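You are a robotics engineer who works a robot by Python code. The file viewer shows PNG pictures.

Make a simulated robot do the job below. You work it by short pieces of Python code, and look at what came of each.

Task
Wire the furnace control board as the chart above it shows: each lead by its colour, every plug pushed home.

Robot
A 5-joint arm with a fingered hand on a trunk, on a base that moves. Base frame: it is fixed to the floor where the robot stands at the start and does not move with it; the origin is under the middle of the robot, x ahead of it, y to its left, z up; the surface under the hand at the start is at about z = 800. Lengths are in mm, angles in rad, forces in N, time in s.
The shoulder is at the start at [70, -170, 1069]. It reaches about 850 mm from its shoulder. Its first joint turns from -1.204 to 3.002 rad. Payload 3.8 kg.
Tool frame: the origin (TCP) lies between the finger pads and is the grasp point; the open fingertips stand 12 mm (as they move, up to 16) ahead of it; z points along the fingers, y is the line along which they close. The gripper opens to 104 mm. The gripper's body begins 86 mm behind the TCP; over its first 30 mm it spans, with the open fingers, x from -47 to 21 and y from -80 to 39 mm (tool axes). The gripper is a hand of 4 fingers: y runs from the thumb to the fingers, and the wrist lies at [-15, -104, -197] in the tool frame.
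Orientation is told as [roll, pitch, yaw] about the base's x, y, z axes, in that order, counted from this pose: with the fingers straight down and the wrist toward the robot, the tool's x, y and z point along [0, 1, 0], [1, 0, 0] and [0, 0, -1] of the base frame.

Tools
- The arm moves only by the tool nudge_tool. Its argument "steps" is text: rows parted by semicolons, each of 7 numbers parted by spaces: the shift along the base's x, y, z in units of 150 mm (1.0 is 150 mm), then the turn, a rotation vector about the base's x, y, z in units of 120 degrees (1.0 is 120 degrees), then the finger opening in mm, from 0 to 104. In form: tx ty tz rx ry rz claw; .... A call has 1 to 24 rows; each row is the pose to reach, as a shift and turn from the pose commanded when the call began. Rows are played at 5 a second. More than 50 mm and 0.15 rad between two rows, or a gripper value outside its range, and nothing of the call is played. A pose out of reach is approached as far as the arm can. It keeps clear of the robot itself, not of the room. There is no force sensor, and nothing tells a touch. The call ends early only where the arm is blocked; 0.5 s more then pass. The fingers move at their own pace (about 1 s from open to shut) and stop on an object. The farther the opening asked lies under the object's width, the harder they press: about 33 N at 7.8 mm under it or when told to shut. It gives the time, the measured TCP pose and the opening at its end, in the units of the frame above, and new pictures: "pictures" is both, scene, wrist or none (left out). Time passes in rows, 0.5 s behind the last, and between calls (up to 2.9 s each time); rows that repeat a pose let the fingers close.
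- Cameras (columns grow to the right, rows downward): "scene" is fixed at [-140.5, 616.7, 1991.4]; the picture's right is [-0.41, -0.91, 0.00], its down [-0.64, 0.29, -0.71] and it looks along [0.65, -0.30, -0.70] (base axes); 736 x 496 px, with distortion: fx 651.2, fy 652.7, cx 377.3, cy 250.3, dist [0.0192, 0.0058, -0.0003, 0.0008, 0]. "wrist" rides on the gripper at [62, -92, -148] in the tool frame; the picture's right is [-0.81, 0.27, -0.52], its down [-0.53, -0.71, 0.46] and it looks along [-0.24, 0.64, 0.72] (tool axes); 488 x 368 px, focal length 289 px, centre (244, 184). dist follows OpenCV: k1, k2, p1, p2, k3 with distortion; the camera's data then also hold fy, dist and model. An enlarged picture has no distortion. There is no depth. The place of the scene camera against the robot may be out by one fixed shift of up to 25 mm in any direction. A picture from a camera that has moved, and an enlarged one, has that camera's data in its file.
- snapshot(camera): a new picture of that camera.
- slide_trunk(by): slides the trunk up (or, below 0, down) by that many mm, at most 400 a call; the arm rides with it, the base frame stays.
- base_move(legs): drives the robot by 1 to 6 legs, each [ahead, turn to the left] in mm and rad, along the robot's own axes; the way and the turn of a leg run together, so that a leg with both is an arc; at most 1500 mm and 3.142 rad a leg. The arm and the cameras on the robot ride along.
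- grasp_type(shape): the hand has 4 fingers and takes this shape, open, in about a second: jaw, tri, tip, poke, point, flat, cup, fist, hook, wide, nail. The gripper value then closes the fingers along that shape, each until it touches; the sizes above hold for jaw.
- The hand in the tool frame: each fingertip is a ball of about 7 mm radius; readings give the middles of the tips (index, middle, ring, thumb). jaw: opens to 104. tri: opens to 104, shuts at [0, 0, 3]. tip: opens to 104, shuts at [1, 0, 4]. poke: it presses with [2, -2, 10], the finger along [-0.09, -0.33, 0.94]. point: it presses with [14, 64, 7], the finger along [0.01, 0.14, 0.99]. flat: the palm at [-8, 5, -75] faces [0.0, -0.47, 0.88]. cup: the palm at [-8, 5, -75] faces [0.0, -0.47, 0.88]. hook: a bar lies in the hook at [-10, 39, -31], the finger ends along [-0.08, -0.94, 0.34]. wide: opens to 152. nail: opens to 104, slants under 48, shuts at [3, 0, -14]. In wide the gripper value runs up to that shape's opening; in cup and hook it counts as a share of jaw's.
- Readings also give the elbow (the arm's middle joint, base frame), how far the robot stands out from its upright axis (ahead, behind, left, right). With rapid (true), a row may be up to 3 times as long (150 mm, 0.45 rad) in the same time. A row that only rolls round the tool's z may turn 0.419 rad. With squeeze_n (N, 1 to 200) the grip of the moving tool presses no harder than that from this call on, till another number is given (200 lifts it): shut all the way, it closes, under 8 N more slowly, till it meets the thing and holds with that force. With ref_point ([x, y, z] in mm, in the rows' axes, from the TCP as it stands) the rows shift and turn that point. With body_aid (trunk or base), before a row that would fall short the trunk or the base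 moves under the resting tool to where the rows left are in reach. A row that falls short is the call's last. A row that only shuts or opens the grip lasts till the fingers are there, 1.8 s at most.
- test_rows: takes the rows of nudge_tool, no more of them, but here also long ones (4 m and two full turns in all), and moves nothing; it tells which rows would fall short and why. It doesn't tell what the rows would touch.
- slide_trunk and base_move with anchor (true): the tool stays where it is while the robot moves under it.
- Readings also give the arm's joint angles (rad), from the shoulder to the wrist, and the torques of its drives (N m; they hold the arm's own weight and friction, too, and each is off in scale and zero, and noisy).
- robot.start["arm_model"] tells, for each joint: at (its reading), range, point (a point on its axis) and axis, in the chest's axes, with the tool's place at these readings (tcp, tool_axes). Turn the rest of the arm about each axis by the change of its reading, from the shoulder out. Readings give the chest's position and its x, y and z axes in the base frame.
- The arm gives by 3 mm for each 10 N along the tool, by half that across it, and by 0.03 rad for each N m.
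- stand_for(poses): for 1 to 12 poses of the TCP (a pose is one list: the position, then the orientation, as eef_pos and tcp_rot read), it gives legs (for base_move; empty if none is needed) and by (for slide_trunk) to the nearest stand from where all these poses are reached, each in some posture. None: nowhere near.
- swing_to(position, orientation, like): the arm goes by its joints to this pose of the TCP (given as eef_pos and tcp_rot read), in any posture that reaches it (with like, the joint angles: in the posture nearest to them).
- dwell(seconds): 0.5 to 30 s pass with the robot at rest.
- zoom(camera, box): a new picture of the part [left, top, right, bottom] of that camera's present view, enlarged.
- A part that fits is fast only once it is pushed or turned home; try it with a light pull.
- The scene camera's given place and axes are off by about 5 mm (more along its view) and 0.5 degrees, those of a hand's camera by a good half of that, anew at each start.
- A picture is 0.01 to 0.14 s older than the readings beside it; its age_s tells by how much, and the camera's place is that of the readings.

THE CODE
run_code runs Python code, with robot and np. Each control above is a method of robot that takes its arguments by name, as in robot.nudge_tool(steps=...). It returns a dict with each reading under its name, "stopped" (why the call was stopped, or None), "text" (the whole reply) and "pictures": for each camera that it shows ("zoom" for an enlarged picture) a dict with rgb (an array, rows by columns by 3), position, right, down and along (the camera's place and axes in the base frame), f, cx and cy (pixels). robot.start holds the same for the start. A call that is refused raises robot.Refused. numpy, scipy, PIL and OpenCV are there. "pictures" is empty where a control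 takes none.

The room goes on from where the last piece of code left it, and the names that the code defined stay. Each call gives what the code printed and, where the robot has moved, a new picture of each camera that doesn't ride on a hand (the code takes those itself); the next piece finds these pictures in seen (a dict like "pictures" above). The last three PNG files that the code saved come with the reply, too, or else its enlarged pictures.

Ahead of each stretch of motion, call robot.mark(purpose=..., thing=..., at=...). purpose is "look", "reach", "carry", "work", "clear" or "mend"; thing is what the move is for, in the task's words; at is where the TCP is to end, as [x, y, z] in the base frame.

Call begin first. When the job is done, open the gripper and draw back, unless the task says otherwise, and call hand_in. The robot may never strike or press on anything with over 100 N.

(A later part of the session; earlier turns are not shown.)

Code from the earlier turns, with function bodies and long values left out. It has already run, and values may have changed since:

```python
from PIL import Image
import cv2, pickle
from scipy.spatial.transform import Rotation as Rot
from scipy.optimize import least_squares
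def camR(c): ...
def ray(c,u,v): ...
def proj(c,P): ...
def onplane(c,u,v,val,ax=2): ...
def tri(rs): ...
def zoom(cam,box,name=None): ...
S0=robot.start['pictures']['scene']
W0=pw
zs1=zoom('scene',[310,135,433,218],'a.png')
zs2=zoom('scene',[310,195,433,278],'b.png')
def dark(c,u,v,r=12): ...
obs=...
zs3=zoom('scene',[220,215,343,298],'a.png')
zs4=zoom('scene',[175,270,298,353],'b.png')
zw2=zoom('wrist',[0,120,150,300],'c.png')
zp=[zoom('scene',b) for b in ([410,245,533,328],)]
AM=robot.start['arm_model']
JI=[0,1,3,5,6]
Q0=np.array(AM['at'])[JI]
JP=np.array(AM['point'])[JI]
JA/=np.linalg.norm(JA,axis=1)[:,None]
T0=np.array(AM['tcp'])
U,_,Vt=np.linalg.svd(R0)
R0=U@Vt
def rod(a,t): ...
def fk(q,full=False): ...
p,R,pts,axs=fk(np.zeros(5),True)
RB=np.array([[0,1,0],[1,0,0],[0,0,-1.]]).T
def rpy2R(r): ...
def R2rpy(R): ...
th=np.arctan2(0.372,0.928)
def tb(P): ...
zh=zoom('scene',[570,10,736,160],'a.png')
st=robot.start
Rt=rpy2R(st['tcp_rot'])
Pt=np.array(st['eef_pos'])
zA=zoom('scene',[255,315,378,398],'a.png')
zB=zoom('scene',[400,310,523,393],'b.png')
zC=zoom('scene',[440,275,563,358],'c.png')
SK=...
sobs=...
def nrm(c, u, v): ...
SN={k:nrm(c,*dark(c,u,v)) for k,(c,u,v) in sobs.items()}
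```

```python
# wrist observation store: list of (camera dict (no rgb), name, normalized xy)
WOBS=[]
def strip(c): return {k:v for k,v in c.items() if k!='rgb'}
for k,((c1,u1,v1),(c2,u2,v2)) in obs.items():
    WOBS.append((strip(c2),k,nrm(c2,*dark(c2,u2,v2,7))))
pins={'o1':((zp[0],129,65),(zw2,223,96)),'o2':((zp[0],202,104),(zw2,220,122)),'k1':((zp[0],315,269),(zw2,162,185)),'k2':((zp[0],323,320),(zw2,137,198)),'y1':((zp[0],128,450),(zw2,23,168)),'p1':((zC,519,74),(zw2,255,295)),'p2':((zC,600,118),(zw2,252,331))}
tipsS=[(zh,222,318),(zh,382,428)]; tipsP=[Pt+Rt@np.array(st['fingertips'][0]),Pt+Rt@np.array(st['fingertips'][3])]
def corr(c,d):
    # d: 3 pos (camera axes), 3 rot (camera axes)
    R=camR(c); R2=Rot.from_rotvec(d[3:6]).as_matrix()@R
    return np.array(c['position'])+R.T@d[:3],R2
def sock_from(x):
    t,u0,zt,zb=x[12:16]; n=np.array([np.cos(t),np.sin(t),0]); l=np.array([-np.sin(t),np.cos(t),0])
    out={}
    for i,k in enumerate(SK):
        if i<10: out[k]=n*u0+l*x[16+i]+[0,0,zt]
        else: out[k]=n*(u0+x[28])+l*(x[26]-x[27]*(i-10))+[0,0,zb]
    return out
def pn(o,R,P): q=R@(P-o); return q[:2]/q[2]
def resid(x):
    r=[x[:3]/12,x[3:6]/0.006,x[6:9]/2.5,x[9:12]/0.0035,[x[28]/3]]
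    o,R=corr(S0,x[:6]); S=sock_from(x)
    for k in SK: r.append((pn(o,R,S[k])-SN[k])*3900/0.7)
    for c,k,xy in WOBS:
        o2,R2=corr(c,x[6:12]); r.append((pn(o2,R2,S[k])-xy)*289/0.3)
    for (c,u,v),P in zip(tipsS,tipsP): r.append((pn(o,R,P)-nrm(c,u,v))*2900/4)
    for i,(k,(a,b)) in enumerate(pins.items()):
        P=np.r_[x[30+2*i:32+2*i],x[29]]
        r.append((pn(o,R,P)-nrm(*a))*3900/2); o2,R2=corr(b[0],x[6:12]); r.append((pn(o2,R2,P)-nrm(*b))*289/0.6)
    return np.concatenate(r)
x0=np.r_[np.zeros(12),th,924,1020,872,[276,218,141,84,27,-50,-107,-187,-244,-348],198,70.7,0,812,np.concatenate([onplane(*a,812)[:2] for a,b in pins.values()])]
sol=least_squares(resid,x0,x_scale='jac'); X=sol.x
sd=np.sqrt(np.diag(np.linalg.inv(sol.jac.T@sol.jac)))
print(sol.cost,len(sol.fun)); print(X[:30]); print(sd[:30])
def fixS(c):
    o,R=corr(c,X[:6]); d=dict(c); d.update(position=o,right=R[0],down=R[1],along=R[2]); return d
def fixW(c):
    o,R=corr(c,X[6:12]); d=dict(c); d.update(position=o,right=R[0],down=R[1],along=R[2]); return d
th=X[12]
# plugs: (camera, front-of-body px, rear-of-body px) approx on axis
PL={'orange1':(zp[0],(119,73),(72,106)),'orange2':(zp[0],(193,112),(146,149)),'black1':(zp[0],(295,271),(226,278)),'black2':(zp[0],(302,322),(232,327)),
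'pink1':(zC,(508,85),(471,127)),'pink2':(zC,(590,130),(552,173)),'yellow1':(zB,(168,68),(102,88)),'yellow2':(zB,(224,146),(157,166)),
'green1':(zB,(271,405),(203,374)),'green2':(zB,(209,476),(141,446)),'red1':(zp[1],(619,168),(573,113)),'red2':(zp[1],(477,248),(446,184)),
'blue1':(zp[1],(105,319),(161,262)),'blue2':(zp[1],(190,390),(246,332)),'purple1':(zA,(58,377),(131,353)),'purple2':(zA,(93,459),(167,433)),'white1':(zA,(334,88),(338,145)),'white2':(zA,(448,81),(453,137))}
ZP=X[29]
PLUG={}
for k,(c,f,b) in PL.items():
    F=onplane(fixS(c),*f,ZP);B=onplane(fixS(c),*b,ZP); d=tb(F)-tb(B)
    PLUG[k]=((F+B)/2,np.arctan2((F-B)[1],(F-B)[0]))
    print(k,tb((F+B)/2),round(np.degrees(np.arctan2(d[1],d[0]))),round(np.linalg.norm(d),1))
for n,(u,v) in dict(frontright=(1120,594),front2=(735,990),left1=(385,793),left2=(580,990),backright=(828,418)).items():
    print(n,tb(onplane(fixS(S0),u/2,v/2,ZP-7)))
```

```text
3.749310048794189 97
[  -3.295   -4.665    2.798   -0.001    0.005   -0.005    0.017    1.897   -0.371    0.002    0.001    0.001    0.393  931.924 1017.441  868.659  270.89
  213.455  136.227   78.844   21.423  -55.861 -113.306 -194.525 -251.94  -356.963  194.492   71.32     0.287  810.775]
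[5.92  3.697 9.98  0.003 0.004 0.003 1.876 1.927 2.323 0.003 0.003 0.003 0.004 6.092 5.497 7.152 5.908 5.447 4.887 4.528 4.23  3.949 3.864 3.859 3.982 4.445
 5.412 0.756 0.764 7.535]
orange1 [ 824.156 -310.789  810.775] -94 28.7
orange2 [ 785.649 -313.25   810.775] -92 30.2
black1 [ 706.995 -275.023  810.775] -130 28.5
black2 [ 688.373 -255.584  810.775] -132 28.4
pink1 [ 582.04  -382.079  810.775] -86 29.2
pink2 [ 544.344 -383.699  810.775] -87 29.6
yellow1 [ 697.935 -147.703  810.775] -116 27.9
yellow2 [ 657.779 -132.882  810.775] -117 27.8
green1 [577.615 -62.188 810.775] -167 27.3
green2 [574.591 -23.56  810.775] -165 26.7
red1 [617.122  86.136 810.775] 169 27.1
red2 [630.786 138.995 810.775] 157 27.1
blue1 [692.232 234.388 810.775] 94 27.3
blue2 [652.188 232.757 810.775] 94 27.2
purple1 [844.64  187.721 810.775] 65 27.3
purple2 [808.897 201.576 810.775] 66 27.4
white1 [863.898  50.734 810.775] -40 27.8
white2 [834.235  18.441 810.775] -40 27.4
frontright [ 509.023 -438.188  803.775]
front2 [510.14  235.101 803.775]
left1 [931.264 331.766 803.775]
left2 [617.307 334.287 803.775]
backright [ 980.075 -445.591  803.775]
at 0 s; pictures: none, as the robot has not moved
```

```python
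src=r'''
import numpy as np
from scipy.spatial.transform import Rotation as Rot
SH=np.array([69.9,-169.4,0.1]); EL=np.array([29.6,0,-339.5]); FA=np.array([-29.6,0,-283.55])
RZ=np.array([[0,0.7986,-0.6019],[1,0,0],[0,-0.6019,-0.7986]]); 
_u,_s,_v=np.linalg.svd(RZ); RZ=_u@_v
WT=RZ.T@(np.array([69.9,-169.5,-622.96])-np.array([34.585,-154.487,-843.397]))  # wrist in tool frame
AT=RZ.T@np.array([0,0,-1.])
QLO=np.array([-1.152,-0.401,0.035,-2.007,-3.002]);QHI=np.array([2.967,2.566,2.513,2.007,3.002])
def Ry(a):
    c,s=np.cos(a),np.sin(a);o=np.zeros_like(c);l=np.ones_like(c)
    return np.moveaxis(np.array([[c,o,s],[o,l,o],[-s,o,c]]),(0,1),(-2,-1))
def Rx(a):
    c,s=np.cos(a),np.sin(a);o=np.zeros_like(c);l=np.ones_like(c)
    return np.moveaxis(np.array([[l,o,o],[o,c,-s],[o,s,c]]),(0,1),(-2,-1))
def Rz(a):
    c,s=np.cos(a),np.sin(a);o=np.zeros_like(c);l=np.ones_like(c)
    return np.moveaxis(np.array([[c,-s,o],[s,c,o],[o,o,l]]),(0,1),(-2,-1))
def mv(R,v): return np.einsum('...ij,...j->...i',R,v)
def FK(q):
    q=np.asarray(q,float)
    R12=Ry(-q[...,0])@Rx(-q[...,1]); E=SH+mv(R12,EL); R4=R12@Ry(-q[...,2]); W=E+mv(R4,FA)
    R=R4@Ry(-q[...,3])@Rz(-q[...,4])@RZ
    return W-mv(R,WT),R,E,W
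L1=np.linalg.norm(EL);L2=np.linalg.norm(FA);G0=np.arctan2(29.6,339.5)+np.arctan2(29.6,283.55)
def IK(P,R,br=0):
    """chest-frame pose -> q (5), out-of-plane angle, ok"""
    W=P+mv(R,WT)-SH; d=np.linalg.norm(W,axis=-1)
    c=(d*d-L1*L1-L2*L2)/(2*L1*L2); ok=np.abs(c)<=1
    q4=np.arccos(np.clip(c,-1,1))+G0
    w=EL+mv(Ry(-q4),FA); s=W[...,1]/w[...,2]; ok=ok&(np.abs(s)<=1)
    q2=np.arcsin(np.clip(s,-1,1))
    if br: q2=np.pi-q2
    w2=mv(Rx(-q2),w)
    q1=np.arctan2(W[...,0],-W[...,2])-np.arctan2(w2[...,0],-w2[...,2]); q1=(q1+2.2)%(2*np.pi)-2.2
    R4=Ry(-q1)@Rx(-q2)@Ry(-q4); Rl=np.swapaxes(R4,-1,-2)@R@RZ.T
    a=-Rl[...,:,2]; err=np.arcsin(np.clip(a[...,1],-1,1))
    q6=np.arctan2(a[...,0],-a[...,2]); M=Ry(q6)@Rl
    q7=-np.arctan2(M[...,1,0]-M[...,0,1],M[...,0,0]+M[...,1,1])
    q=np.stack([q1,q2,q4,q6,q7],-1)
    return q,err,ok
def margin(q): return np.minimum(q-QLO-np.array([0,0,G0+0.15,0,0]),QHI-q).min(-1)
def toolR(pdir,s,t,roll=0.):
    """tool orientation for a plug pointing along horizontal heading pdir; s=+1: pin on the +x side; t: tilt; roll about plug axis"""
    pdir,t,roll=np.broadcast_arrays(np.asarray(pdir,float),np.asarray(t,float),np.asarray(roll,float))
    B=np.array([[s,0,0],[0,-s,0],[0,0,-1.]])
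    return Rz(pdir)@Rx(roll)@Ry(-t)@B
'''
open('kin.py','w').write(src); exec(src)
rng=np.random.default_rng(0)
for i in range(3):
    q=rng.uniform([0,-.3,.5,-1.5,-2],[2,1,2,1.5,2]); a=fk(q); b=FK(q); print(np.abs(a[0]-b[0]).max(),np.abs(a[1]-b[1]).max(),q,IK(b[0],b[1]))
print(toolR(0,1,0.5), toolR(0,-1,0.5))
def standsearch(P,R,ubmax=170,hs=np.radians(np.arange(-90,91,10)),mar=0.08):
    # table-frame pose -> list of (ub,vb,h,zc,q)
    out=[]
    q1,q4=np.meshgrid(np.arange(-0.6,2.6,0.04),np.arange(0.4,2.45,0.06)); q1=q1.ravel();q4=q4.ravel()
    for h in hs:
        Rc=Rz(-h)@R; a=Rc@AT
        al=mv(Ry(q1),a)
        q2=np.arctan2(al[:,1],al[:,2]); q2=(q2+0.45)%np.pi-0.45
        R12=Ry(-q1)@Rx(-q2); W=SH+mv(R12,EL)+mv(R12@Ry(-q4),FA)
        R4=R12@Ry(-q4); Rl=np.swapaxes(R4,-1,-2)@Rc@RZ.T; aa=-Rl[:,:,2]
        q6=np.arctan2(aa[:,0],-aa[:,2]); M=Ry(q6)@Rl; q7=-np.arctan2(M[:,1,0]-M[:,0,1],M[:,0,0]+M[:,1,1])
        q=np.stack([q1,q2,q4,q6,q7],-1); C=P-mv(Rz(h),W-Rc@WT)
        Ez=C[:,2]+(SH+mv(R12,EL))[:,2]
        ok=(margin(q)>mar)&(C[:,0]<ubmax)&(C[:,2]>600)&(C[:,2]<1480)&(Ez>900)&(np.abs(aa[:,1])<1e-6)
        out.append(np.c_[C[ok,:2],np.full(ok.sum(),h),C[ok,2],q[ok]])
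    return np.concatenate(out)
for k in ['orange1','black1','pink1','yellow1','green1','red1','red2','blue1','purple1','white1']:
    P=tb(PLUG[k][0]); psi=PLUG[k][1]-th
    for s in (1,-1):
        line=f'{k} s={s}: '
        for t in (0,15,30,45):
            o=standsearch(P,toolR(psi,s,np.radians(t)))
            line+=f' t{t}:'+(f'{len(o)} h[{np.degrees(o[:,2].min()):.0f},{np.degrees(o[:,2].max()):.0f}] v[{o[:,1].min():.0f},{o[:,1].max():.0f}]' if len(o) else '-')
        print(line)
```

```text
0.09332257171524816 0.00025669824490454074 [ 1.274  0.051  0.561 -1.45   1.253] (array([ 1.274,  0.051,  0.561, -1.45 ,  1.253]), np.float64(2.7439148222509394e-16), np.True_)
0.08351154826729612 0.000269598320156883 [1.826 0.489 1.594 0.131 1.74 ] (array([1.826, 0.489, 1.594, 0.131, 1.74 ]), np.float64(1.6852120685995584e-16), np.True_)
0.07620782732601583 0.0001847442034776936 [ 1.632 -0.296  1.786 -1.399  0.919] (array([ 1.632, -0.296,  1.786, -1.399,  0.919]), np.float64(2.2277437935692544e-16), np.True_)
[[ 0.878  0.     0.479]
 [ 0.    -1.     0.   ]
 [ 0.479  0.    -0.878]] [[-0.878  0.     0.479]
 [ 0.     1.     0.   ]
 [-0.479  0.    -0.878]]
orange1 s=1:  t0:- t15:- t30:- t45:-
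orange1 s=-1:  t0:4130 h[-30,90] v[-812,210] t15:4165 h[-20,90] v[-737,280] t30:3773 h[-10,90] v[-661,308] t45:3233 h[10,90] v[-577,370]
black1 s=1:  t0:324 h[40,80] v[-700,-253] t15:55 h[50,80] v[-626,-360] t30:- t45:-
black1 s=-1:  t0:5974 h[-30,90] v[-703,398] t15:3934 h[-10,90] v[-657,443] t30:2463 h[10,90] v[-590,469] t45:1453 h[20,90] v[-508,478]
pink1 s=1:  t0:47 h[0,90] v[-854,-11] t15:38 h[10,20] v[-283,280] t30:50 h[10,30] v[-239,344] t45:68 h[20,40] v[-214,392]
pink1 s=-1:  t0:9564 h[-20,90] v[-911,298] t15:10905 h[-40,90] v[-832,353] t30:10740 h[-50,90] v[-752,398] t45:9004 h[-60,90] v[-672,448]
yellow1 s=1:  t0:130 h[50,80] v[-550,-238] t15:1 h[70,70] v[-424,-424] t30:- t45:-
yellow1 s=-1:  t0:7525 h[-50,90] v[-600,520] t15:5680 h[-20,90] v[-541,555] t30:4092 h[0,90] v[-465,611] t45:2902 h[10,90] v[-376,643]
green1 s=1:  t0:1438 h[0,70] v[-483,347] t15:1841 h[20,90] v[-640,169] t30:1534 h[20,90] v[-589,147] t45:1081 h[20,90] v[-544,130]
green1 s=-1:  t0:4297 h[-20,90] v[-493,739] t15:2186 h[0,80] v[-443,726] t30:961 h[10,60] v[-165,707] t45:340 h[20,50] v[17,682]
red1 s=1:  t0:922 h[0,90] v[-141,562] t15:1441 h[0,70] v[-347,491] t30:1692 h[10,90] v[-506,418] t45:1378 h[20,90] v[-464,348]
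red1 s=-1:  t0:1651 h[0,70] v[-197,844] t15:584 h[10,50] v[4,794] t30:110 h[20,40] v[94,742] t45:2 h[30,30] v[400,488]
red2 s=1:  t0:1079 h[0,90] v[-505,630] t15:1208 h[0,60] v[-205,559] t30:1654 h[10,80] v[-396,506] t45:1459 h[20,90] v[-438,435]
red2 s=-1:  t0:903 h[10,60] v[-73,870] t15:236 h[10,40] v[124,813] t30:19 h[20,30] v[214,727] t45:-
blue1 s=1:  t0:7686 h[-20,90] v[-296,840] t15:6247 h[0,90] v[-373,775] t30:5001 h[0,90] v[-442,727] t45:4228 h[10,90] v[-499,737]
blue1 s=-1:  t0:- t15:67 h[60,80] v[-161,43] t30:436 h[30,90] v[-258,307] t45:728 h[30,90] v[-277,343]
purple1 s=1:  t0:3356 h[-20,90] v[-255,737] t15:4330 h[-30,90] v[-310,712] t30:4879 h[-10,90] v[-349,691] t45:4695 h[0,90] v[-363,689]
purple1 s=-1:  t0:- t15:- t30:98 h[50,80] v[-185,189] t45:354 h[40,90] v[-293,340]
white1 s=1:  t0:1 h[40,40] v[335,335] t15:58 h[40,60] v[26,533] t30:233 h[30,70] v[39,625] t45:343 h[30,80] v[32,677]
white1 s=-1:  t0:75 h[20,90] v[-123,344] t15:1195 h[10,90] v[-522,451] t30:3829 h[0,90] v[-469,533] t45:5518 h[-10,90] v[-391,614]
at 0 s; pictures: none, as the robot has not moved
```

```python
SOCK={k:tb(v) for k,v in sock_from(X).items()}
def feas_map(P,Rfun,par,ub,h,vbs,zcs,mar=0.1):
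    """for base (ub,vb,h), chest zc: solve the free parameter par so that the pose is on the manifold. returns list (vb,zc,par,q)"""
    out=[]
    R=Rfun(par); Rc=Rz(-h)@R
    for vb in vbs:
        Pc=mv(Rz(-h),P-np.c_[np.full(len(zcs),ub),np.full(len(zcs),vb),zcs])
        for br in (0,1):
            q,e,ok=IK(Pc[:,None,:]+np.zeros((1,len(par),1)),Rc[None],br)
            ok=ok&(margin(q)>mar)
            m=ok[:,1:]&ok[:,:-1]&(e[:,1:]*e[:,:-1]<=0)
            for i,j in zip(*np.nonzero(m)):
                Ez=FK(q[i,j])[2][2]+zcs[i]
                if Ez>900: out.append(np.r_[vb,zcs[i],par[j],q[i,j]])
    return np.array(out)
vbs=np.arange(-900,800,50.);zcs=np.arange(900,1480,20.)
for hd in (20,45,60,75,90):
    h=np.radians(hd); print('--- h',hd)
    for k,s in [('orange1',-1),('black1',-1),('pink1',-1),('pink1',1),('yellow1',-1),('green1',1),('green1',-1),('red1',1),('blue1',1),('purple1',1),('white1',-1),('white1',1)]:
        P=tb(PLUG[k][0]); psi=PLUG[k][1]-th
        o=feas_map(P,lambda t:toolR(psi,s,t),np.radians(np.arange(26,40,1.)),170,h,vbs,zcs)
        print(k,s,(f'v[{o[:,0].min():.0f},{o[:,0].max():.0f}] z[{o[:,1].min():.0f},{o[:,1].max():.0f}] n={len(o)}' if len(o) else '-'),end=' | ')
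    print()
    for k in ['cHEAT','OUT']:
        for s in (1,-1):
            o=feas_map(SOCK[k]-[14,0,0],lambda r:toolR(0,s,np.radians(30),r),np.radians(np.arange(-100,100,2.)),170,h,vbs,zcs)
            print(k,s,(f'dv[{o[:,0].min()-SOCK[k][1]:.0f},{o[:,0].max()-SOCK[k][1]:.0f}] z[{o[:,1].min():.0f},{o[:,1].max():.0f}] roll[{np.degrees(o[:,2].min()):.0f},{np.degrees(o[:,2].max()):.0f}] n={len(o)}' if len(o) else '-'),end=' | ')
    print()
```

```text
--- h 20
orange1 -1 v[0,200] z[1120,1360] n=34 | black1 -1 v[100,350] z[1160,1360] n=28 | pink1 -1 v[200,350] z[1260,1440] n=11 | pink1 1 v[350,350] z[980,980] n=1 | yellow1 -1 v[200,500] z[1160,1400] n=33 | green1 1 v[50,100] z[900,1100] n=10 | green1 -1 v[350,700] z[900,1420] n=17 | red1 1 v[200,300] z[900,1140] n=16 | blue1 1 v[-50,700] z[1060,1440] n=27 | purple1 1 v[150,700] z[1000,1420] n=33 | white1 -1 v[0,600] z[940,1420] n=37 | white1 1 - | 
cHEAT 1 dv[-259,541] z[900,1400] roll[-6,74] n=314 | cHEAT -1 dv[-159,541] z[900,1360] roll[-80,-16] n=266 | OUT 1 dv[-287,563] z[900,1460] roll[-100,74] n=356 | OUT -1 dv[-187,563] z[960,1460] roll[-80,-16] n=287 | 
--- h 45
orange1 -1 v[-250,100] z[1140,1420] n=35 | black1 -1 v[-100,150] z[1300,1460] n=16 | pink1 -1 v[350,350] z[980,1180] n=11 | pink1 1 - | yellow1 -1 v[50,350] z[1280,1440] n=18 | green1 1 v[-150,-100] z[1020,1160] n=7 | green1 -1 v[100,100] z[1460,1460] n=1 | red1 1 v[-50,100] z[980,1220] n=10 | blue1 1 v[-50,600] z[1200,1460] n=43 | purple1 1 v[150,550] z[1140,1460] n=36 | white1 -1 v[-100,500] z[1180,1460] n=90 | white1 1 v[300,450] z[1220,1300] n=8 | 
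cHEAT 1 dv[-409,641] z[900,1460] roll[-76,96] n=355 | cHEAT -1 dv[-309,491] z[900,1400] roll[-100,70] n=295 | OUT 1 dv[-387,613] z[900,1460] roll[-84,96] n=326 | OUT -1 dv[-287,563] z[900,1460] roll[-100,96] n=319 | 
--- h 60
orange1 -1 v[-350,50] z[1180,1440] n=30 | black1 -1 v[-200,-50] z[1360,1460] n=9 | pink1 -1 v[250,250] z[1060,1100] n=3 | pink1 1 - | yellow1 -1 v[-100,250] z[1320,1460] n=12 | green1 1 v[-300,-200] z[900,1180] n=12 | green1 -1 v[-150,-150] z[1460,1460] n=1 | red1 1 v[-200,-50] z[900,1200] n=11 | blue1 1 v[-100,650] z[1100,1300] n=23 | purple1 1 v[-50,650] z[940,1340] n=31 | white1 -1 v[-250,550] z[920,1460] n=91 | white1 1 - | 
cHEAT 1 dv[-459,541] z[900,1460] roll[-78,96] n=308 | cHEAT -1 dv[-359,441] z[900,1400] roll[-100,78] n=242 | OUT 1 dv[-437,563] z[900,1460] roll[-80,96] n=264 | OUT -1 dv[-437,513] z[900,1460] roll[-100,94] n=257 | 
--- h 75
orange1 -1 v[-500,250] z[920,1460] n=34 | black1 -1 v[-400,-300] z[1380,1460] n=5 | pink1 -1 - | pink1 1 - | yellow1 -1 v[-250,-100] z[1360,1460] n=6 | green1 1 v[-450,-300] z[900,1200] n=13 | green1 -1 - | red1 1 v[-350,-50] z[900,1300] n=14 | blue1 1 v[-200,550] z[1180,1280] n=14 | purple1 1 v[-200,550] z[1020,1340] n=41 | white1 -1 v[-350,450] z[1000,1420] n=65 | white1 1 - | 
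cHEAT 1 dv[-509,541] z[900,1420] roll[-80,96] n=243 | cHEAT -1 dv[-459,391] z[900,1380] roll[-100,68] n=197 | OUT 1 dv[-537,563] z[900,1460] roll[-88,96] n=233 | OUT -1 dv[-537,463] z[900,1460] roll[-100,84] n=233 | 
--- h 90
orange1 -1 v[-650,200] z[940,1440] n=29 | black1 -1 v[-600,-550] z[1320,1340] n=2 | pink1 -1 - | pink1 1 - | yellow1 -1 v[-450,-300] z[1340,1460] n=8 | green1 1 v[-600,-350] z[900,1240] n=12 | green1 -1 - | red1 1 v[-500,0] z[900,1380] n=21 | blue1 1 v[-400,-100] z[1120,1300] n=18 | purple1 1 v[-350,450] z[1060,1380] n=36 | white1 -1 v[-450,-150] z[1040,1420] n=48 | white1 1 - | 
cHEAT 1 dv[-609,441] z[900,1400] roll[-88,96] n=175 | cHEAT -1 dv[-559,341] z[900,1400] roll[-100,54] n=151 | OUT 1 dv[-637,463] z[900,1460] roll[-90,96] n=203 | OUT -1 dv[-587,363] z[900,1460] roll[-100,74] n=172 |
at 0 s; pictures: none, as the robot has not moved
```

```python
P0=PLUG['black1'][0]
robot.mark(purpose='reach',thing='black lead plug',at=[float(x) for x in P0])
r=robot.grasp_type(shape='tip'); print(r['text'])
zh2=zoom('scene',[570,30,700,150],'a.png')
w=robot.snapshot(camera='wrist')['pictures']['wrist']; Image.fromarray(w['rgb']).resize((976,736),Image.LANCZOS).save('w.png')
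```

```text
clock: 0.9
eef_pos: [571.9, -175.0, 1351.9]
tcp_rot: [0.002, 0.0, 0.001]
opening: 103.2
shape: tip
fingertips: [[0.6, 58.2, 2.3], [-8.9, -3.9, -42.3], [-25.6, -8.4, -50.0], [-0.6, -58.7, 2.1]]
joint angles: [2.276, 0.033, 0.0, 0.38, 0.0, -2.011, -0.033]
joint torques: [13.86, -0.08, -1.37, 3.71, -0.19, 0.61, -0.02]
elbow: [310.5, -181.3, 1310.9]
trunk travel left (down, up): [-521.0, 419.0]
robot x, y, heading: [0.8, -4.1, -0.004]
stands out: [639.0, 272.0, 309.0, 309.0]
chest position: [0.7, -0.8, 1068.6]
chest axes: [[1.0, 0.0, 0.0], [0.0, 1.0, 0.0001], [0.0, -0.0001, 1.0]]
at 1 s; pictures: scene, a.png, w.png
```

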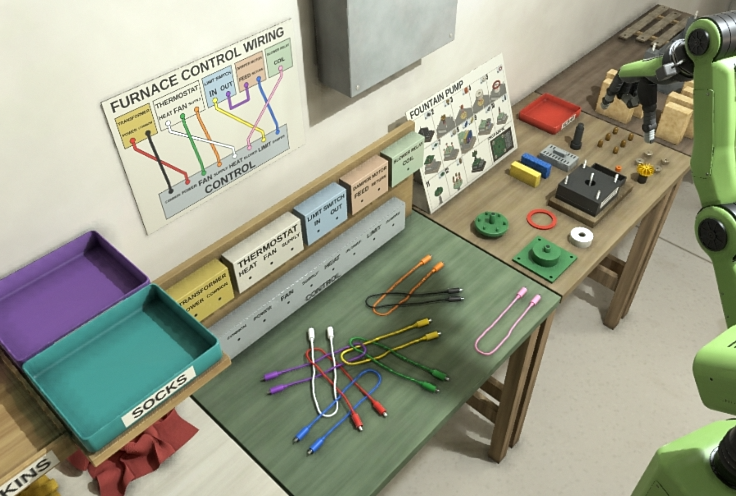

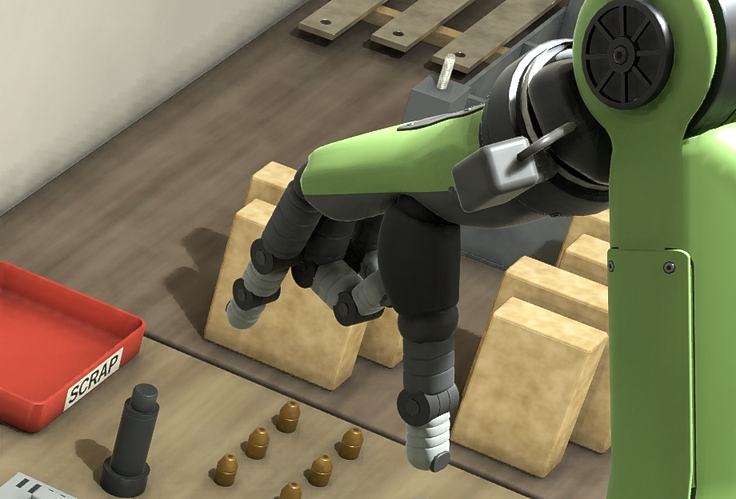

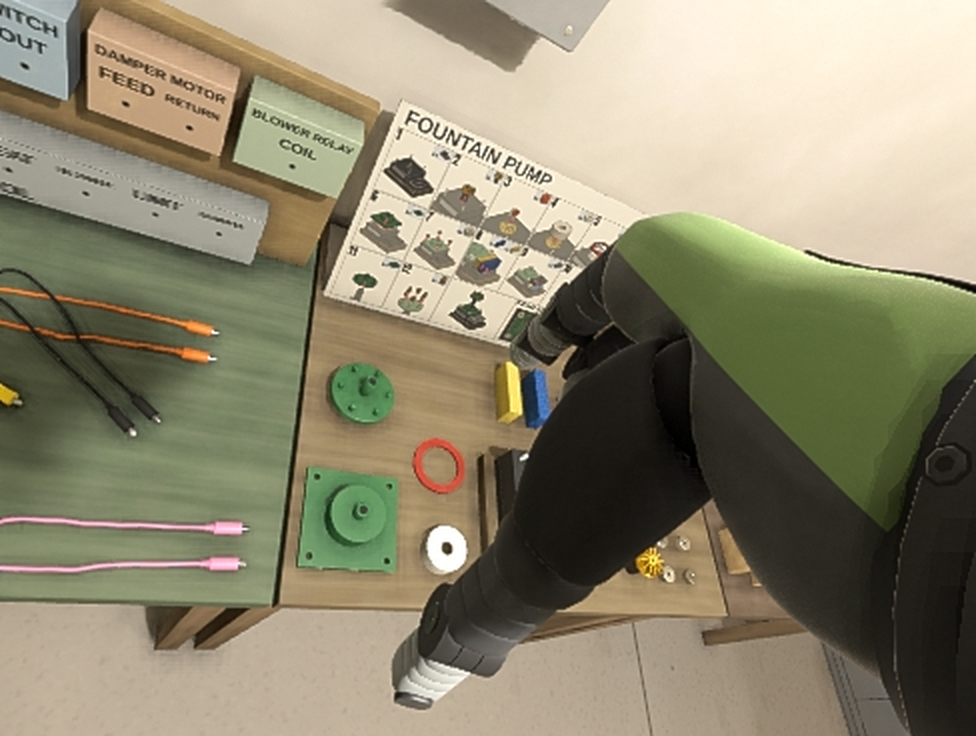

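```python
def zoom2(cam,box,name,up=1.5):
    z=zoom(cam,box); im=Image.fromarray(z['rgb']); im.resize((int(im.width*up),int(im.height*up)),Image.LANCZOS).save(name); return z
zoom2('scene',[298,335,378,389],'a.png')
zoom2('scene',[305,365,395,425],'b.png')
zoom2('scene',[345,280,435,365],'c.png')
for v in (340,360,380):
    o,d=ray(fixS(S0),231,361); o=tb(o);d=tb(d); print(o+d*(v-o[1])/d[1], o)
```

```text
[ 695.207  340.    1159.658] [ 112.183  621.925 1992.762]
[ 653.847  360.    1218.759] [ 112.183  621.925 1992.762]
[ 612.487  380.    1277.86 ] [ 112.183  621.925 1992.762]
at 1 s; pictures: a.png, b.png, c.png
```

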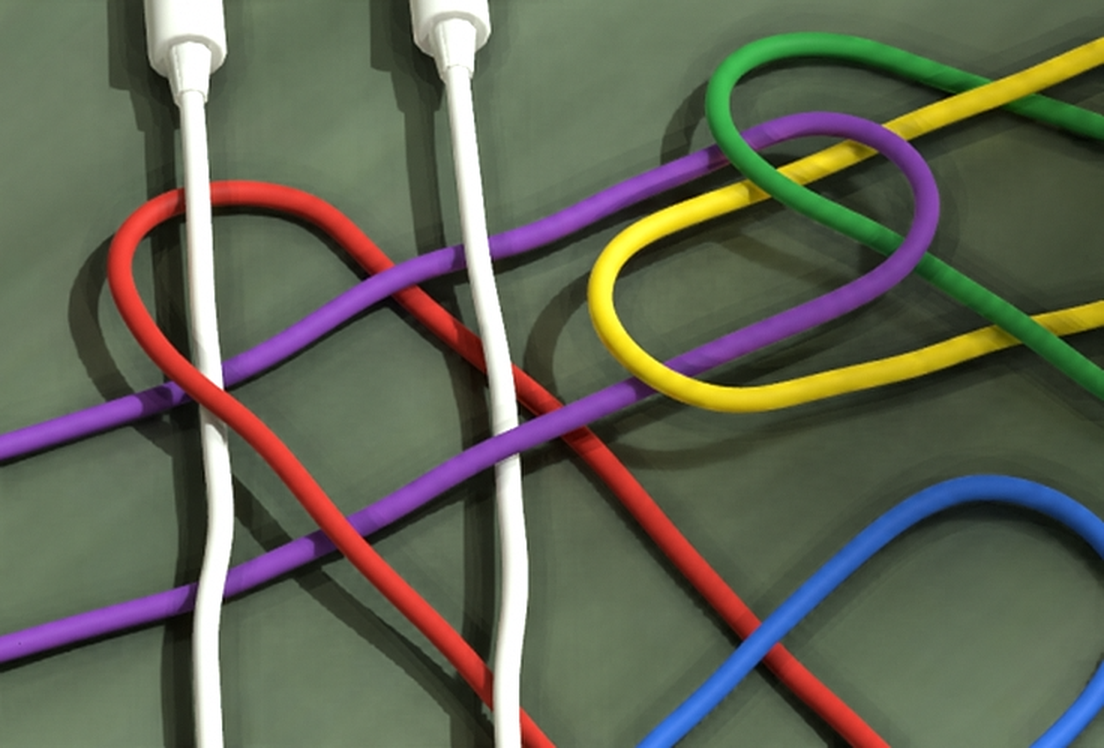

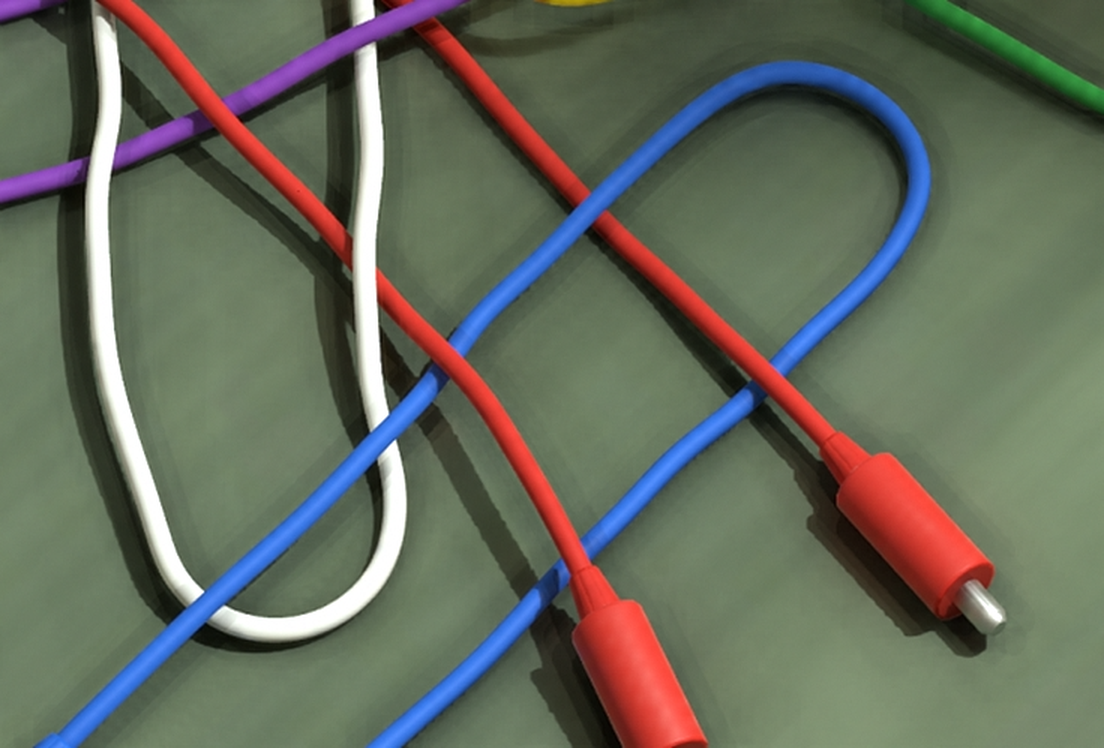

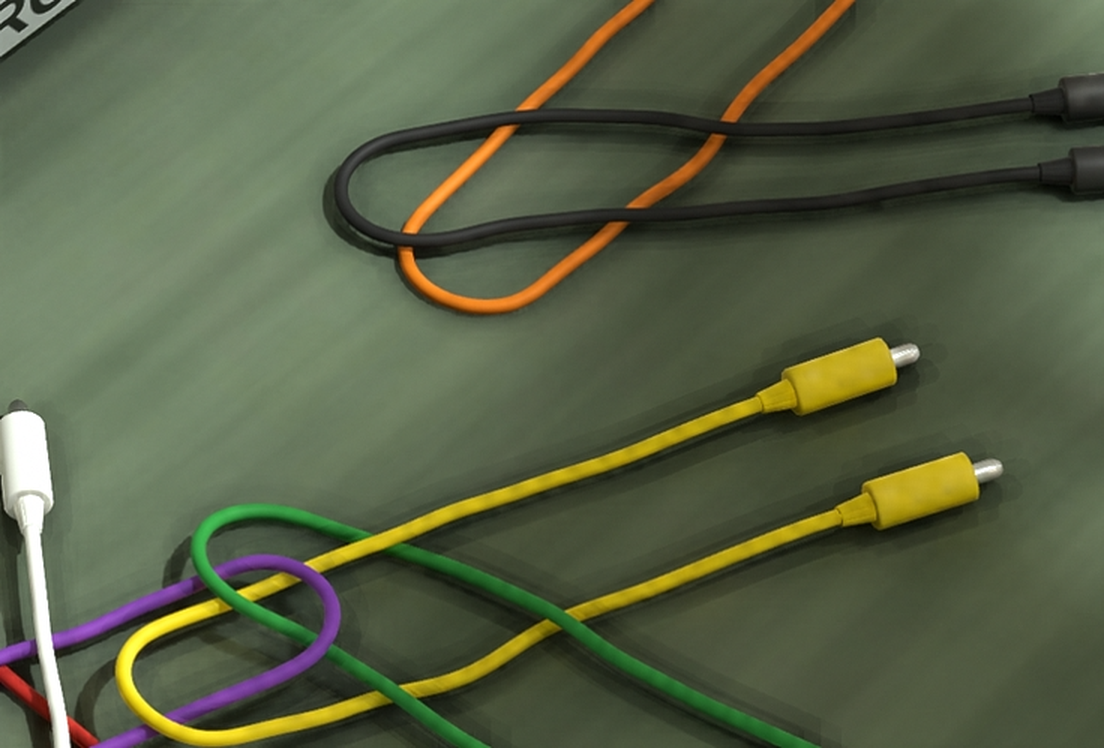

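```python
import shutil,os
print(shutil.which('gcc'),shutil.which('cc'),os.cpu_count())
try:
    import numba; print('numba')
except Exception as e: print(e)
pk=[(460,140),(400,205),(350,260),(305,312),(270,340),(235,380),(215,415),(222,450),(250,467),(285,473),(315,460),(360,412),(405,365),(420,335),(470,270),(538,190)]
pts=np.array([tb(onplane(fixS(zC),u,v,ZP-5)) for u,v in pk]); print(np.linalg.norm(np.diff(pts,axis=0),axis=1).sum())
# top view of the table
def topview(c,z=ZP-4,u=(480,960),v=(380,-460),s=1.5):
    uu,vv=np.meshgrid(np.arange(u[1],u[0],-1/s),np.arange(v[0],v[1],-1/s),indexing='ij')
    P=np.stack([uu*np.cos(th)-vv*np.sin(th),uu*np.sin(th)+vv*np.cos(th),np.full_like(uu,z)],-1).reshape(-1,3)
    px=proj(c,P).reshape(uu.shape+(2,)).astype(np.float32)
    im=cv2.remap(c['rgb'],px[...,0],px[...,1],cv2.INTER_CUBIC)
    return im
def topmosaic(name,u=(480,960),v=(380,-460),s=1.5,boxes=None):
    boxes=boxes or [[180,300,364,424],[250,370,434,494],[300,280,484,404],[340,210,524,334],[400,260,584,384]]
    im=topview(fixS(robot.snapshot(camera='scene')['pictures']['scene']),u=u,v=v,s=s)
    for b in boxes:
        z=fixS(zoom('scene',b)); t=topview(z,u=u,v=v,s=s); zz=dict(z); zz['rgb']=np.full_like(z['rgb'],255); m=topview(zz,u=u,v=v,s=s)[...,0]>250
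        m=cv2.erode(m.astype(np.uint8),np.ones((5,5)))>0; im[m]=t[m]
    im=np.ascontiguousarray(im)
    for a in range(int(np.ceil(u[0]/100))*100,int(u[1]),100):
        y=int((u[1]-a)*s); cv2.line(im,(0,y),(12,y),(255,255,0),1); cv2.putText(im,str(a),(14,y+4),0,0.45,(255,255,0),1)
        for b in range(int(np.ceil(v[1]/100))*100,int(v[0]),100): cv2.drawMarker(im,(int((v[0]-b)*s),y),(255,255,0),0,6)
    for b in range(int(np.ceil(v[1]/100))*100,int(v[0]),100):
        x=int((v[0]-b)*s); cv2.putText(im,str(b),(x-15,im.shape[0]-5),0,0.45,(255,255,0),1)
    Image.fromarray(im).save(name); return im
_=topmosaic('top.png')
```

```text
None None 2
No module named 'numba'
402.52681039219397
at 1 s; pictures: top.png
```

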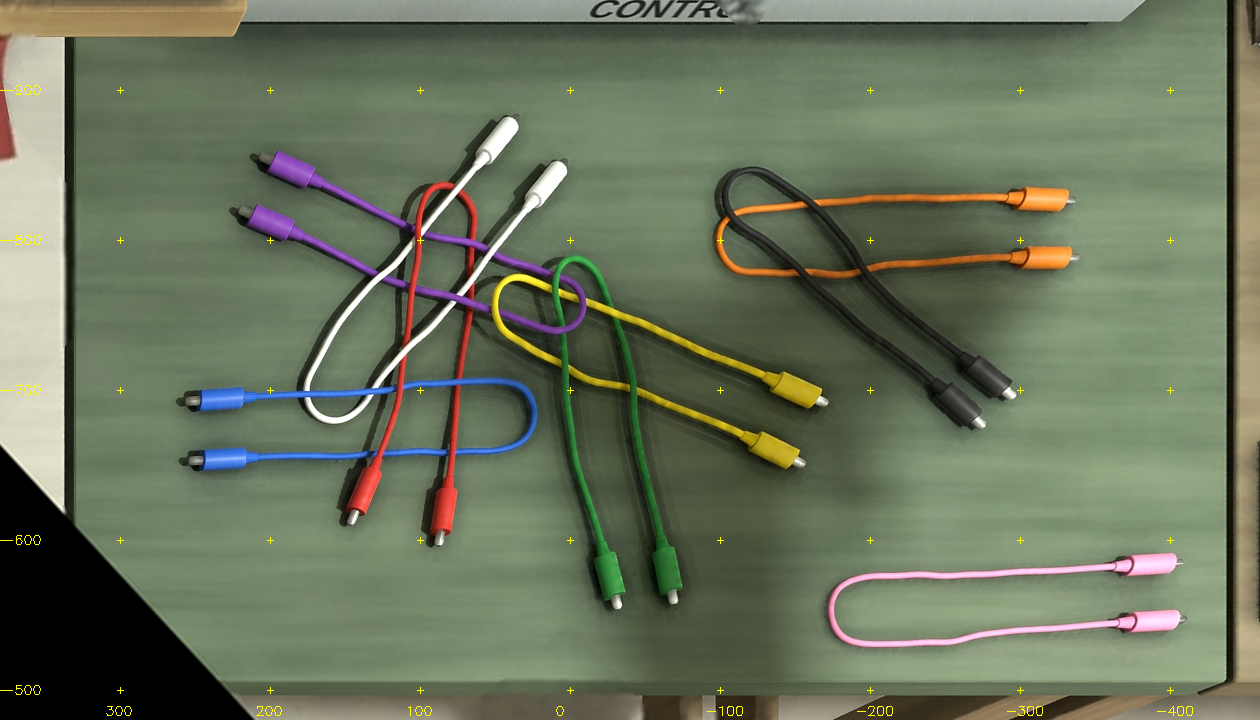

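```python
def best(P,Rfun,par,ub,vb,h,zcs=np.arange(900,1485,15.)):
    o=feas_map(P,Rfun,par,ub,h,[vb],zcs,mar=0.0)
    if len(o)==0: return None
    m=margin(o[:,3:]); i=m.argmax(); return m[i],o[i]
tasks=[('orange1',-1),('black1',-1),('pink1',-1),('yellow1',-1),('green1',1),('red1',1),('red2',1),('blue1',1),('purple1',1),('white1',-1)]
for ub in (170,200):
  for hd in (10,15,20,25,30):
    for vb in (100,150,200,250):
        s_=''
        for k,s in tasks:
            P=tb(PLUG[k][0]); psi=PLUG[k][1]-th
            b=best(P,lambda t:toolR(psi,s,t),np.radians(np.arange(25,43,1.)),ub,vb,np.radians(hd))
            s_+=f' {k[:3]}:'+('--  ' if b is None else f'{b[0]:.2f}')
        for k in ('COIL','cDAMPER','tPOWER','cCOMMON'):
            b=best(SOCK[k]-[14,0,0],lambda r:toolR(0,1,np.radians(32),r),np.radians(np.arange(-100,100,2.)),ub,vb,np.radians(hd))
            s_+=f' {k[:4]}:'+('--  ' if b is None else f'{b[0]:.2f}')
        print(ub,hd,vb,s_)
```

```text
170 10 100  ora:0.89 bla:--   pin:0.82 yel:--   gre:--   red:--   red:--   blu:0.07 pur:--   whi:0.38 COIL:0.60 cDAM:0.63 tPOW:0.16 cCOM:0.25
170 10 150  ora:0.88 bla:--   pin:0.78 yel:--   gre:0.10 red:--   red:--   blu:--   pur:0.33 whi:--   COIL:0.42 cDAM:0.59 tPOW:0.22 cCOM:0.31
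170 10 200  ora:0.87 bla:0.50 pin:0.74 yel:--   gre:--   red:--   red:--   blu:--   pur:0.39 whi:--   COIL:--   cDAM:0.43 tPOW:0.28 cCOM:0.38
170 10 250  ora:0.53 bla:0.74 pin:0.71 yel:0.39 gre:--   red:--   red:--   blu:--   pur:0.47 whi:--   COIL:--   cDAM:--   tPOW:0.34 cCOM:0.45
170 15 100  ora:0.92 bla:0.10 pin:--   yel:--   gre:0.14 red:--   red:--   blu:0.13 pur:--   whi:0.48 COIL:0.66 cDAM:0.68 tPOW:0.24 cCOM:0.33
170 15 150  ora:0.89 bla:0.43 pin:0.70 yel:--   gre:0.07 red:--   red:--   blu:--   pur:0.41 whi:--   COIL:0.59 cDAM:0.66 tPOW:0.30 cCOM:0.40
170 15 200  ora:0.76 bla:0.71 pin:0.65 yel:0.25 gre:--   red:--   red:--   blu:--   pur:0.49 whi:--   COIL:0.34 cDAM:0.59 tPOW:0.36 cCOM:0.47
170 15 250  ora:0.40 bla:0.77 pin:0.62 yel:0.55 gre:--   red:0.32 red:--   blu:--   pur:0.45 whi:0.05 COIL:--   cDAM:0.35 tPOW:0.43 cCOM:0.54
170 20 100  ora:0.91 bla:0.37 pin:--   yel:--   gre:0.15 red:--   red:--   blu:--   pur:--   whi:0.58 COIL:0.71 cDAM:0.70 tPOW:0.32 cCOM:0.42
170 20 150  ora:0.89 bla:0.59 pin:--   yel:0.15 gre:--   red:--   red:--   blu:--   pur:0.51 whi:--   COIL:0.69 cDAM:0.71 tPOW:0.38 cCOM:0.48
170 20 200  ora:0.65 bla:0.79 pin:0.47 yel:0.46 gre:--   red:0.36 red:0.27 blu:--   pur:0.59 whi:0.06 COIL:0.52 cDAM:0.69 tPOW:0.45 cCOM:0.55
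170 20 250  ora:0.26 bla:0.75 pin:0.46 yel:0.73 gre:--   red:0.36 red:0.44 blu:0.01 pur:0.13 whi:0.21 COIL:0.21 cDAM:0.53 tPOW:0.51 cCOM:0.62
170 25 100  ora:0.94 bla:0.53 pin:--   yel:--   gre:--   red:--   red:--   blu:--   pur:--   whi:0.68 COIL:0.74 cDAM:0.73 tPOW:0.40 cCOM:0.51
170 25 150  ora:0.78 bla:0.78 pin:--   yel:0.36 gre:--   red:0.40 red:0.28 blu:--   pur:0.61 whi:0.43 COIL:0.73 cDAM:0.74 tPOW:0.47 cCOM:0.58
170 25 200  ora:0.48 bla:0.76 pin:0.14 yel:0.58 gre:--   red:0.34 red:0.48 blu:--   pur:0.67 whi:--   COIL:0.67 cDAM:0.73 tPOW:0.54 cCOM:0.64
170 25 250  ora:--   bla:0.72 pin:0.13 yel:0.81 gre:--   red:0.20 red:0.37 blu:0.18 pur:0.15 whi:0.33 COIL:0.54 cDAM:0.68 tPOW:0.61 cCOM:0.69
170 30 100  ora:0.92 bla:0.65 pin:--   yel:0.23 gre:--   red:0.42 red:0.27 blu:--   pur:0.65 whi:0.80 COIL:0.75 cDAM:0.75 tPOW:0.50 cCOM:0.59
170 30 150  ora:0.68 bla:0.78 pin:--   yel:0.48 gre:--   red:0.34 red:0.52 blu:--   pur:0.72 whi:0.69 COIL:0.76 cDAM:0.75 tPOW:0.56 cCOM:0.65
170 30 200  ora:0.41 bla:0.70 pin:--   yel:0.71 gre:--   red:0.21 red:0.37 blu:0.12 pur:0.75 whi:0.28 COIL:0.76 cDAM:0.75 tPOW:0.61 cCOM:0.69
170 30 250  ora:--   bla:0.51 pin:--   yel:0.83 gre:--   red:0.10 red:0.25 blu:--   pur:0.11 whi:0.35 COIL:0.64 cDAM:0.76 tPOW:0.68 cCOM:0.72
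200 10 100  ora:0.93 bla:--   pin:--   yel:--   gre:--   red:--   red:--   blu:0.04 pur:--   whi:0.37 COIL:0.70 cDAM:0.72 tPOW:0.15 cCOM:0.24
200 10 150  ora:0.93 bla:0.24 pin:0.75 yel:--   gre:0.12 red:--   red:--   blu:--   pur:0.32 whi:--   COIL:0.68 cDAM:0.71 tPOW:0.21 cCOM:0.31
200 10 200  ora:0.92 bla:0.55 pin:0.72 yel:--   gre:--   red:--   red:--   blu:--   pur:0.39 whi:--   COIL:0.55 cDAM:0.67 tPOW:0.28 cCOM:0.37
200 10 250  ora:0.62 bla:0.79 pin:0.66 yel:0.45 gre:--   red:--   red:--   blu:--   pur:0.47 whi:--   COIL:0.19 cDAM:0.56 tPOW:0.34 cCOM:0.44
200 15 100  ora:0.96 bla:0.18 pin:--   yel:--   gre:0.15 red:--   red:--   blu:0.10 pur:--   whi:0.47 COIL:0.75 cDAM:0.75 tPOW:0.23 cCOM:0.32
200 15 150  ora:0.96 bla:0.48 pin:--   yel:--   gre:--   red:--   red:--   blu:--   pur:0.40 whi:--   COIL:0.74 cDAM:0.74 tPOW:0.29 cCOM:0.38
200 15 200  ora:0.83 bla:0.72 pin:0.59 yel:0.31 gre:--   red:0.25 red:--   blu:--   pur:0.48 whi:--   COIL:0.70 cDAM:0.73 tPOW:0.35 cCOM:0.46
200 15 250  ora:0.47 bla:0.80 pin:0.57 yel:0.57 gre:--   red:0.34 red:0.33 blu:--   pur:0.54 whi:--   COIL:0.48 cDAM:0.69 tPOW:0.42 cCOM:0.54
200 20 100  ora:0.96 bla:0.37 pin:--   yel:--   gre:0.06 red:--   red:--   blu:0.18 pur:--   whi:0.57 COIL:0.78 cDAM:0.77 tPOW:0.30 cCOM:0.40
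200 20 150  ora:0.96 bla:0.65 pin:--   yel:0.16 gre:--   red:0.27 red:--   blu:--   pur:0.50 whi:0.61 COIL:0.77 cDAM:0.77 tPOW:0.36 cCOM:0.48
200 20 200  ora:0.76 bla:0.85 pin:0.15 yel:0.48 gre:--   red:0.39 red:0.36 blu:--   pur:0.58 whi:0.10 COIL:0.76 cDAM:0.76 tPOW:0.44 cCOM:0.54
200 20 250  ora:0.42 bla:0.78 pin:0.31 yel:0.69 gre:--   red:0.24 red:0.48 blu:0.04 pur:0.61 whi:0.30 COIL:0.64 cDAM:0.77 tPOW:0.51 cCOM:0.61
200 25 100  ora:0.98 bla:0.55 pin:--   yel:--   gre:--   red:0.27 red:--   blu:--   pur:--   whi:0.70 COIL:0.78 cDAM:0.77 tPOW:0.38 cCOM:0.49
200 25 150  ora:0.92 bla:0.79 pin:--   yel:0.34 gre:--   red:0.43 red:0.37 blu:--   pur:0.61 whi:0.72 COIL:0.80 cDAM:0.79 tPOW:0.46 cCOM:0.56
200 25 200  ora:0.66 bla:0.79 pin:--   yel:0.61 gre:--   red:0.25 red:0.43 blu:--   pur:0.68 whi:0.27 COIL:0.79 cDAM:0.79 tPOW:0.52 cCOM:0.63
200 25 250  ora:0.24 bla:0.74 pin:--   yel:0.79 gre:--   red:0.13 red:0.31 blu:0.07 pur:0.60 whi:0.37 COIL:0.77 cDAM:0.80 tPOW:0.59 cCOM:0.69
200 30 100  ora:0.95 bla:0.67 pin:--   yel:0.20 gre:--   red:0.46 red:0.36 blu:--   pur:--   whi:0.80 COIL:0.79 cDAM:0.79 tPOW:0.47 cCOM:0.58
200 30 150  ora:0.83 bla:0.80 pin:--   yel:0.45 gre:--   red:0.28 red:0.45 blu:0.02 pur:0.72 whi:0.85 COIL:0.78 cDAM:0.79 tPOW:0.54 cCOM:0.63
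200 30 200  ora:0.53 bla:0.75 pin:--   yel:0.69 gre:--   red:0.16 red:0.30 blu:0.03 pur:0.76 whi:0.32 COIL:0.78 cDAM:0.79 tPOW:0.61 cCOM:0.66
200 30 250  ora:0.07 bla:0.58 pin:--   yel:0.71 gre:--   red:0.06 red:0.18 blu:0.21 pur:0.65 whi:0.38 COIL:0.73 cDAM:0.79 tPOW:0.63 cCOM:0.68
at 1 s; pictures: none, as the robot has not moved
```

```python
UB,VB,HB=180,190,np.radians(25)
Pc=np.array([762,139,ZP-1.])
for s in (-1,1):
  for psi in (-41,-50,-32):
    o=feas_map(Pc,lambda t:toolR(np.radians(psi),s,t),np.radians(np.arange(-40,50,1.)),UB,HB,[VB],np.arange(900,1485,60.),mar=0.05)
    print(s,psi)
    for a in o: print('   z',a[1],'t',round(np.degrees(a[2])),a[3:],round(float(margin(a[3:])),2))
```

```text
-1 -41
   z 1260.0 t 34 [-0.028  0.274  1.884 -1.036 -0.488] 0.63
   z 1320.0 t 33 [-0.038  0.237  1.693 -0.842 -0.504] 0.64
   z 1380.0 t 31 [-0.01   0.212  1.463 -0.654 -0.506] 0.61
   z 1440.0 t 30 [ 0.057  0.184  1.173 -0.436 -0.525] 0.58
   z 900.0 t -25 [-0.415  2.303  1.668  0.74   2.39 ] 0.26
   z 960.0 t -22 [-0.515  2.276  1.735  0.577  2.286] 0.29
   z 1020.0 t -14 [-0.619  2.288  1.832  0.325  2.164] 0.28
   z 1080.0 t 7 [-0.753  2.417  2.044 -0.236  2.023] 0.15
-1 -50
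   z 1260.0 t 27 [ 0.022  0.271  1.867 -1.147 -0.32 ] 0.65
   z 1320.0 t 25 [ 0.007  0.247  1.681 -0.956 -0.312] 0.65
   z 1380.0 t 24 [ 0.026  0.215  1.457 -0.754 -0.325] 0.62
   z 1440.0 t 23 [ 0.086  0.187  1.171 -0.533 -0.342] 0.59
   z 900.0 t -34 [-0.39   2.21   1.693  0.698  2.545] 0.36
   z 960.0 t -30 [-0.497  2.193  1.753  0.54   2.431] 0.37
   z 1020.0 t -21 [-0.609  2.227  1.841  0.299  2.31 ] 0.34
   z 1080.0 t -3 [-0.751  2.37   1.995 -0.145  2.208] 0.2
-1 -32
   z 1260.0 t 43 [-0.096  0.277  1.891 -0.869 -0.666] 0.62
   z 1320.0 t 42 [-0.094  0.236  1.691 -0.679 -0.691] 0.64
   z 1380.0 t 41 [-0.059  0.202  1.452 -0.484 -0.713] 0.6
   z 1440.0 t 40 [ 0.019  0.173  1.151 -0.268 -0.735] 0.57
   z 900.0 t -18 [-0.433  2.366  1.65   0.778  2.231] 0.2
   z 960.0 t -15 [-0.524  2.332  1.728  0.601  2.13 ] 0.23
   z 1020.0 t -7 [-0.618  2.328  1.841  0.326  2.   ] 0.24
1 -41
1 -50
1 -32
at 1 s; pictures: none, as the robot has not moved
```

```python
TH=float(th); RT=Rz(np.array(-TH))   # world -> table frame
def W2T(P): return RT@np.asarray(P,float)
def T2W(P): return RT.T@np.asarray(P,float)
ST=r; LOG=[]
def upd(r,quiet=False):
    global ST
    ST=r; LOG.append({k:v for k,v in r.items() if k not in('pictures','text')})
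    if not quiet:
        P,R=tcp(); c,Rc=chest()
        print('t',r['clock'],'stopped:',r['stopped'],'| tcp',P,'open',r['opening'],'| q',qnow(),'| chest',c,'h',round(np.degrees(np.arctan2(Rc[1,0],Rc[0,0])),2))
    return r
def tcp(): return W2T(ST['eef_pos']),RT@rpy2R(ST['tcp_rot'])
def chest():
    M=np.array(ST['chest axes']).T; U,_,Vt=np.linalg.svd(M); return W2T(ST['chest position']),RT@(U@Vt)
def qnow(): return np.array(ST['joint angles'])[JI]
def mark(p,thing,P): robot.mark(purpose=p,thing=thing,at=[float(round(x,1)) for x in T2W(P)])
mark('reach','white lead',Pc)
upd(robot.slide_trunk(by=310))
a1=np.arctan2(VB,UB)
r=upd(robot.base_move(legs=[[0,float(a1+TH)],[float(np.hypot(UB,VB)),0],[0,float(HB-a1)]])); print(r['text'])
w1=robot.snapshot(camera='wrist')['pictures']['wrist']; Image.fromarray(w1['rgb']).resize((976,736),Image.LANCZOS).save('w.png')
```

```text
t 5.0 stopped: None | tcp [ 459.861 -380.858 1660.9  ] open 103.8 | q [ 2.272  0.033  0.386 -2.012 -0.033] | chest [  -0.182   -1.223 1378.4  ] h -22.5
t 11.7 stopped: None | tcp [ 771.545  288.303 1661.4  ] open 103.8 | q [ 2.276  0.033  0.379 -2.009 -0.033] | chest [ 180.529  197.013 1378.9  ] h 25.63
clock: 11.7
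eef_pos: [602.5, 561.6, 1661.4]
tcp_rot: [0.003, -0.001, 0.841]
opening: 103.8
shape: tip
fingertips: [[0.3, 57.4, 2.2], [-9.4, -3.3, -46.4], [-24.3, -7.1, -55.0], [-0.4, -60.3, 1.4]]
joint angles: [2.276, 0.033, 0.0, 0.379, 0.0, -2.009, -0.033]
joint torques: [13.79, 0.76, -1.64, 4.0, -0.21, 0.52, -0.04]
elbow: [431.8, 360.1, 1622.5]
trunk travel left (down, up): [-831.0, 109.0]
robot x, y, heading: [92.4, 250.6, 0.841]
stands out: [640.0, 272.0, 309.0, 309.0]
chest position: [91.4, 251.1, 1378.9]
chest axes: [[0.6675, 0.7446, -0.0001], [-0.7446, 0.6675, 0.0], [0.0, 0.0001, 1.0]]
at 12 s; pictures: scene, w.png
```

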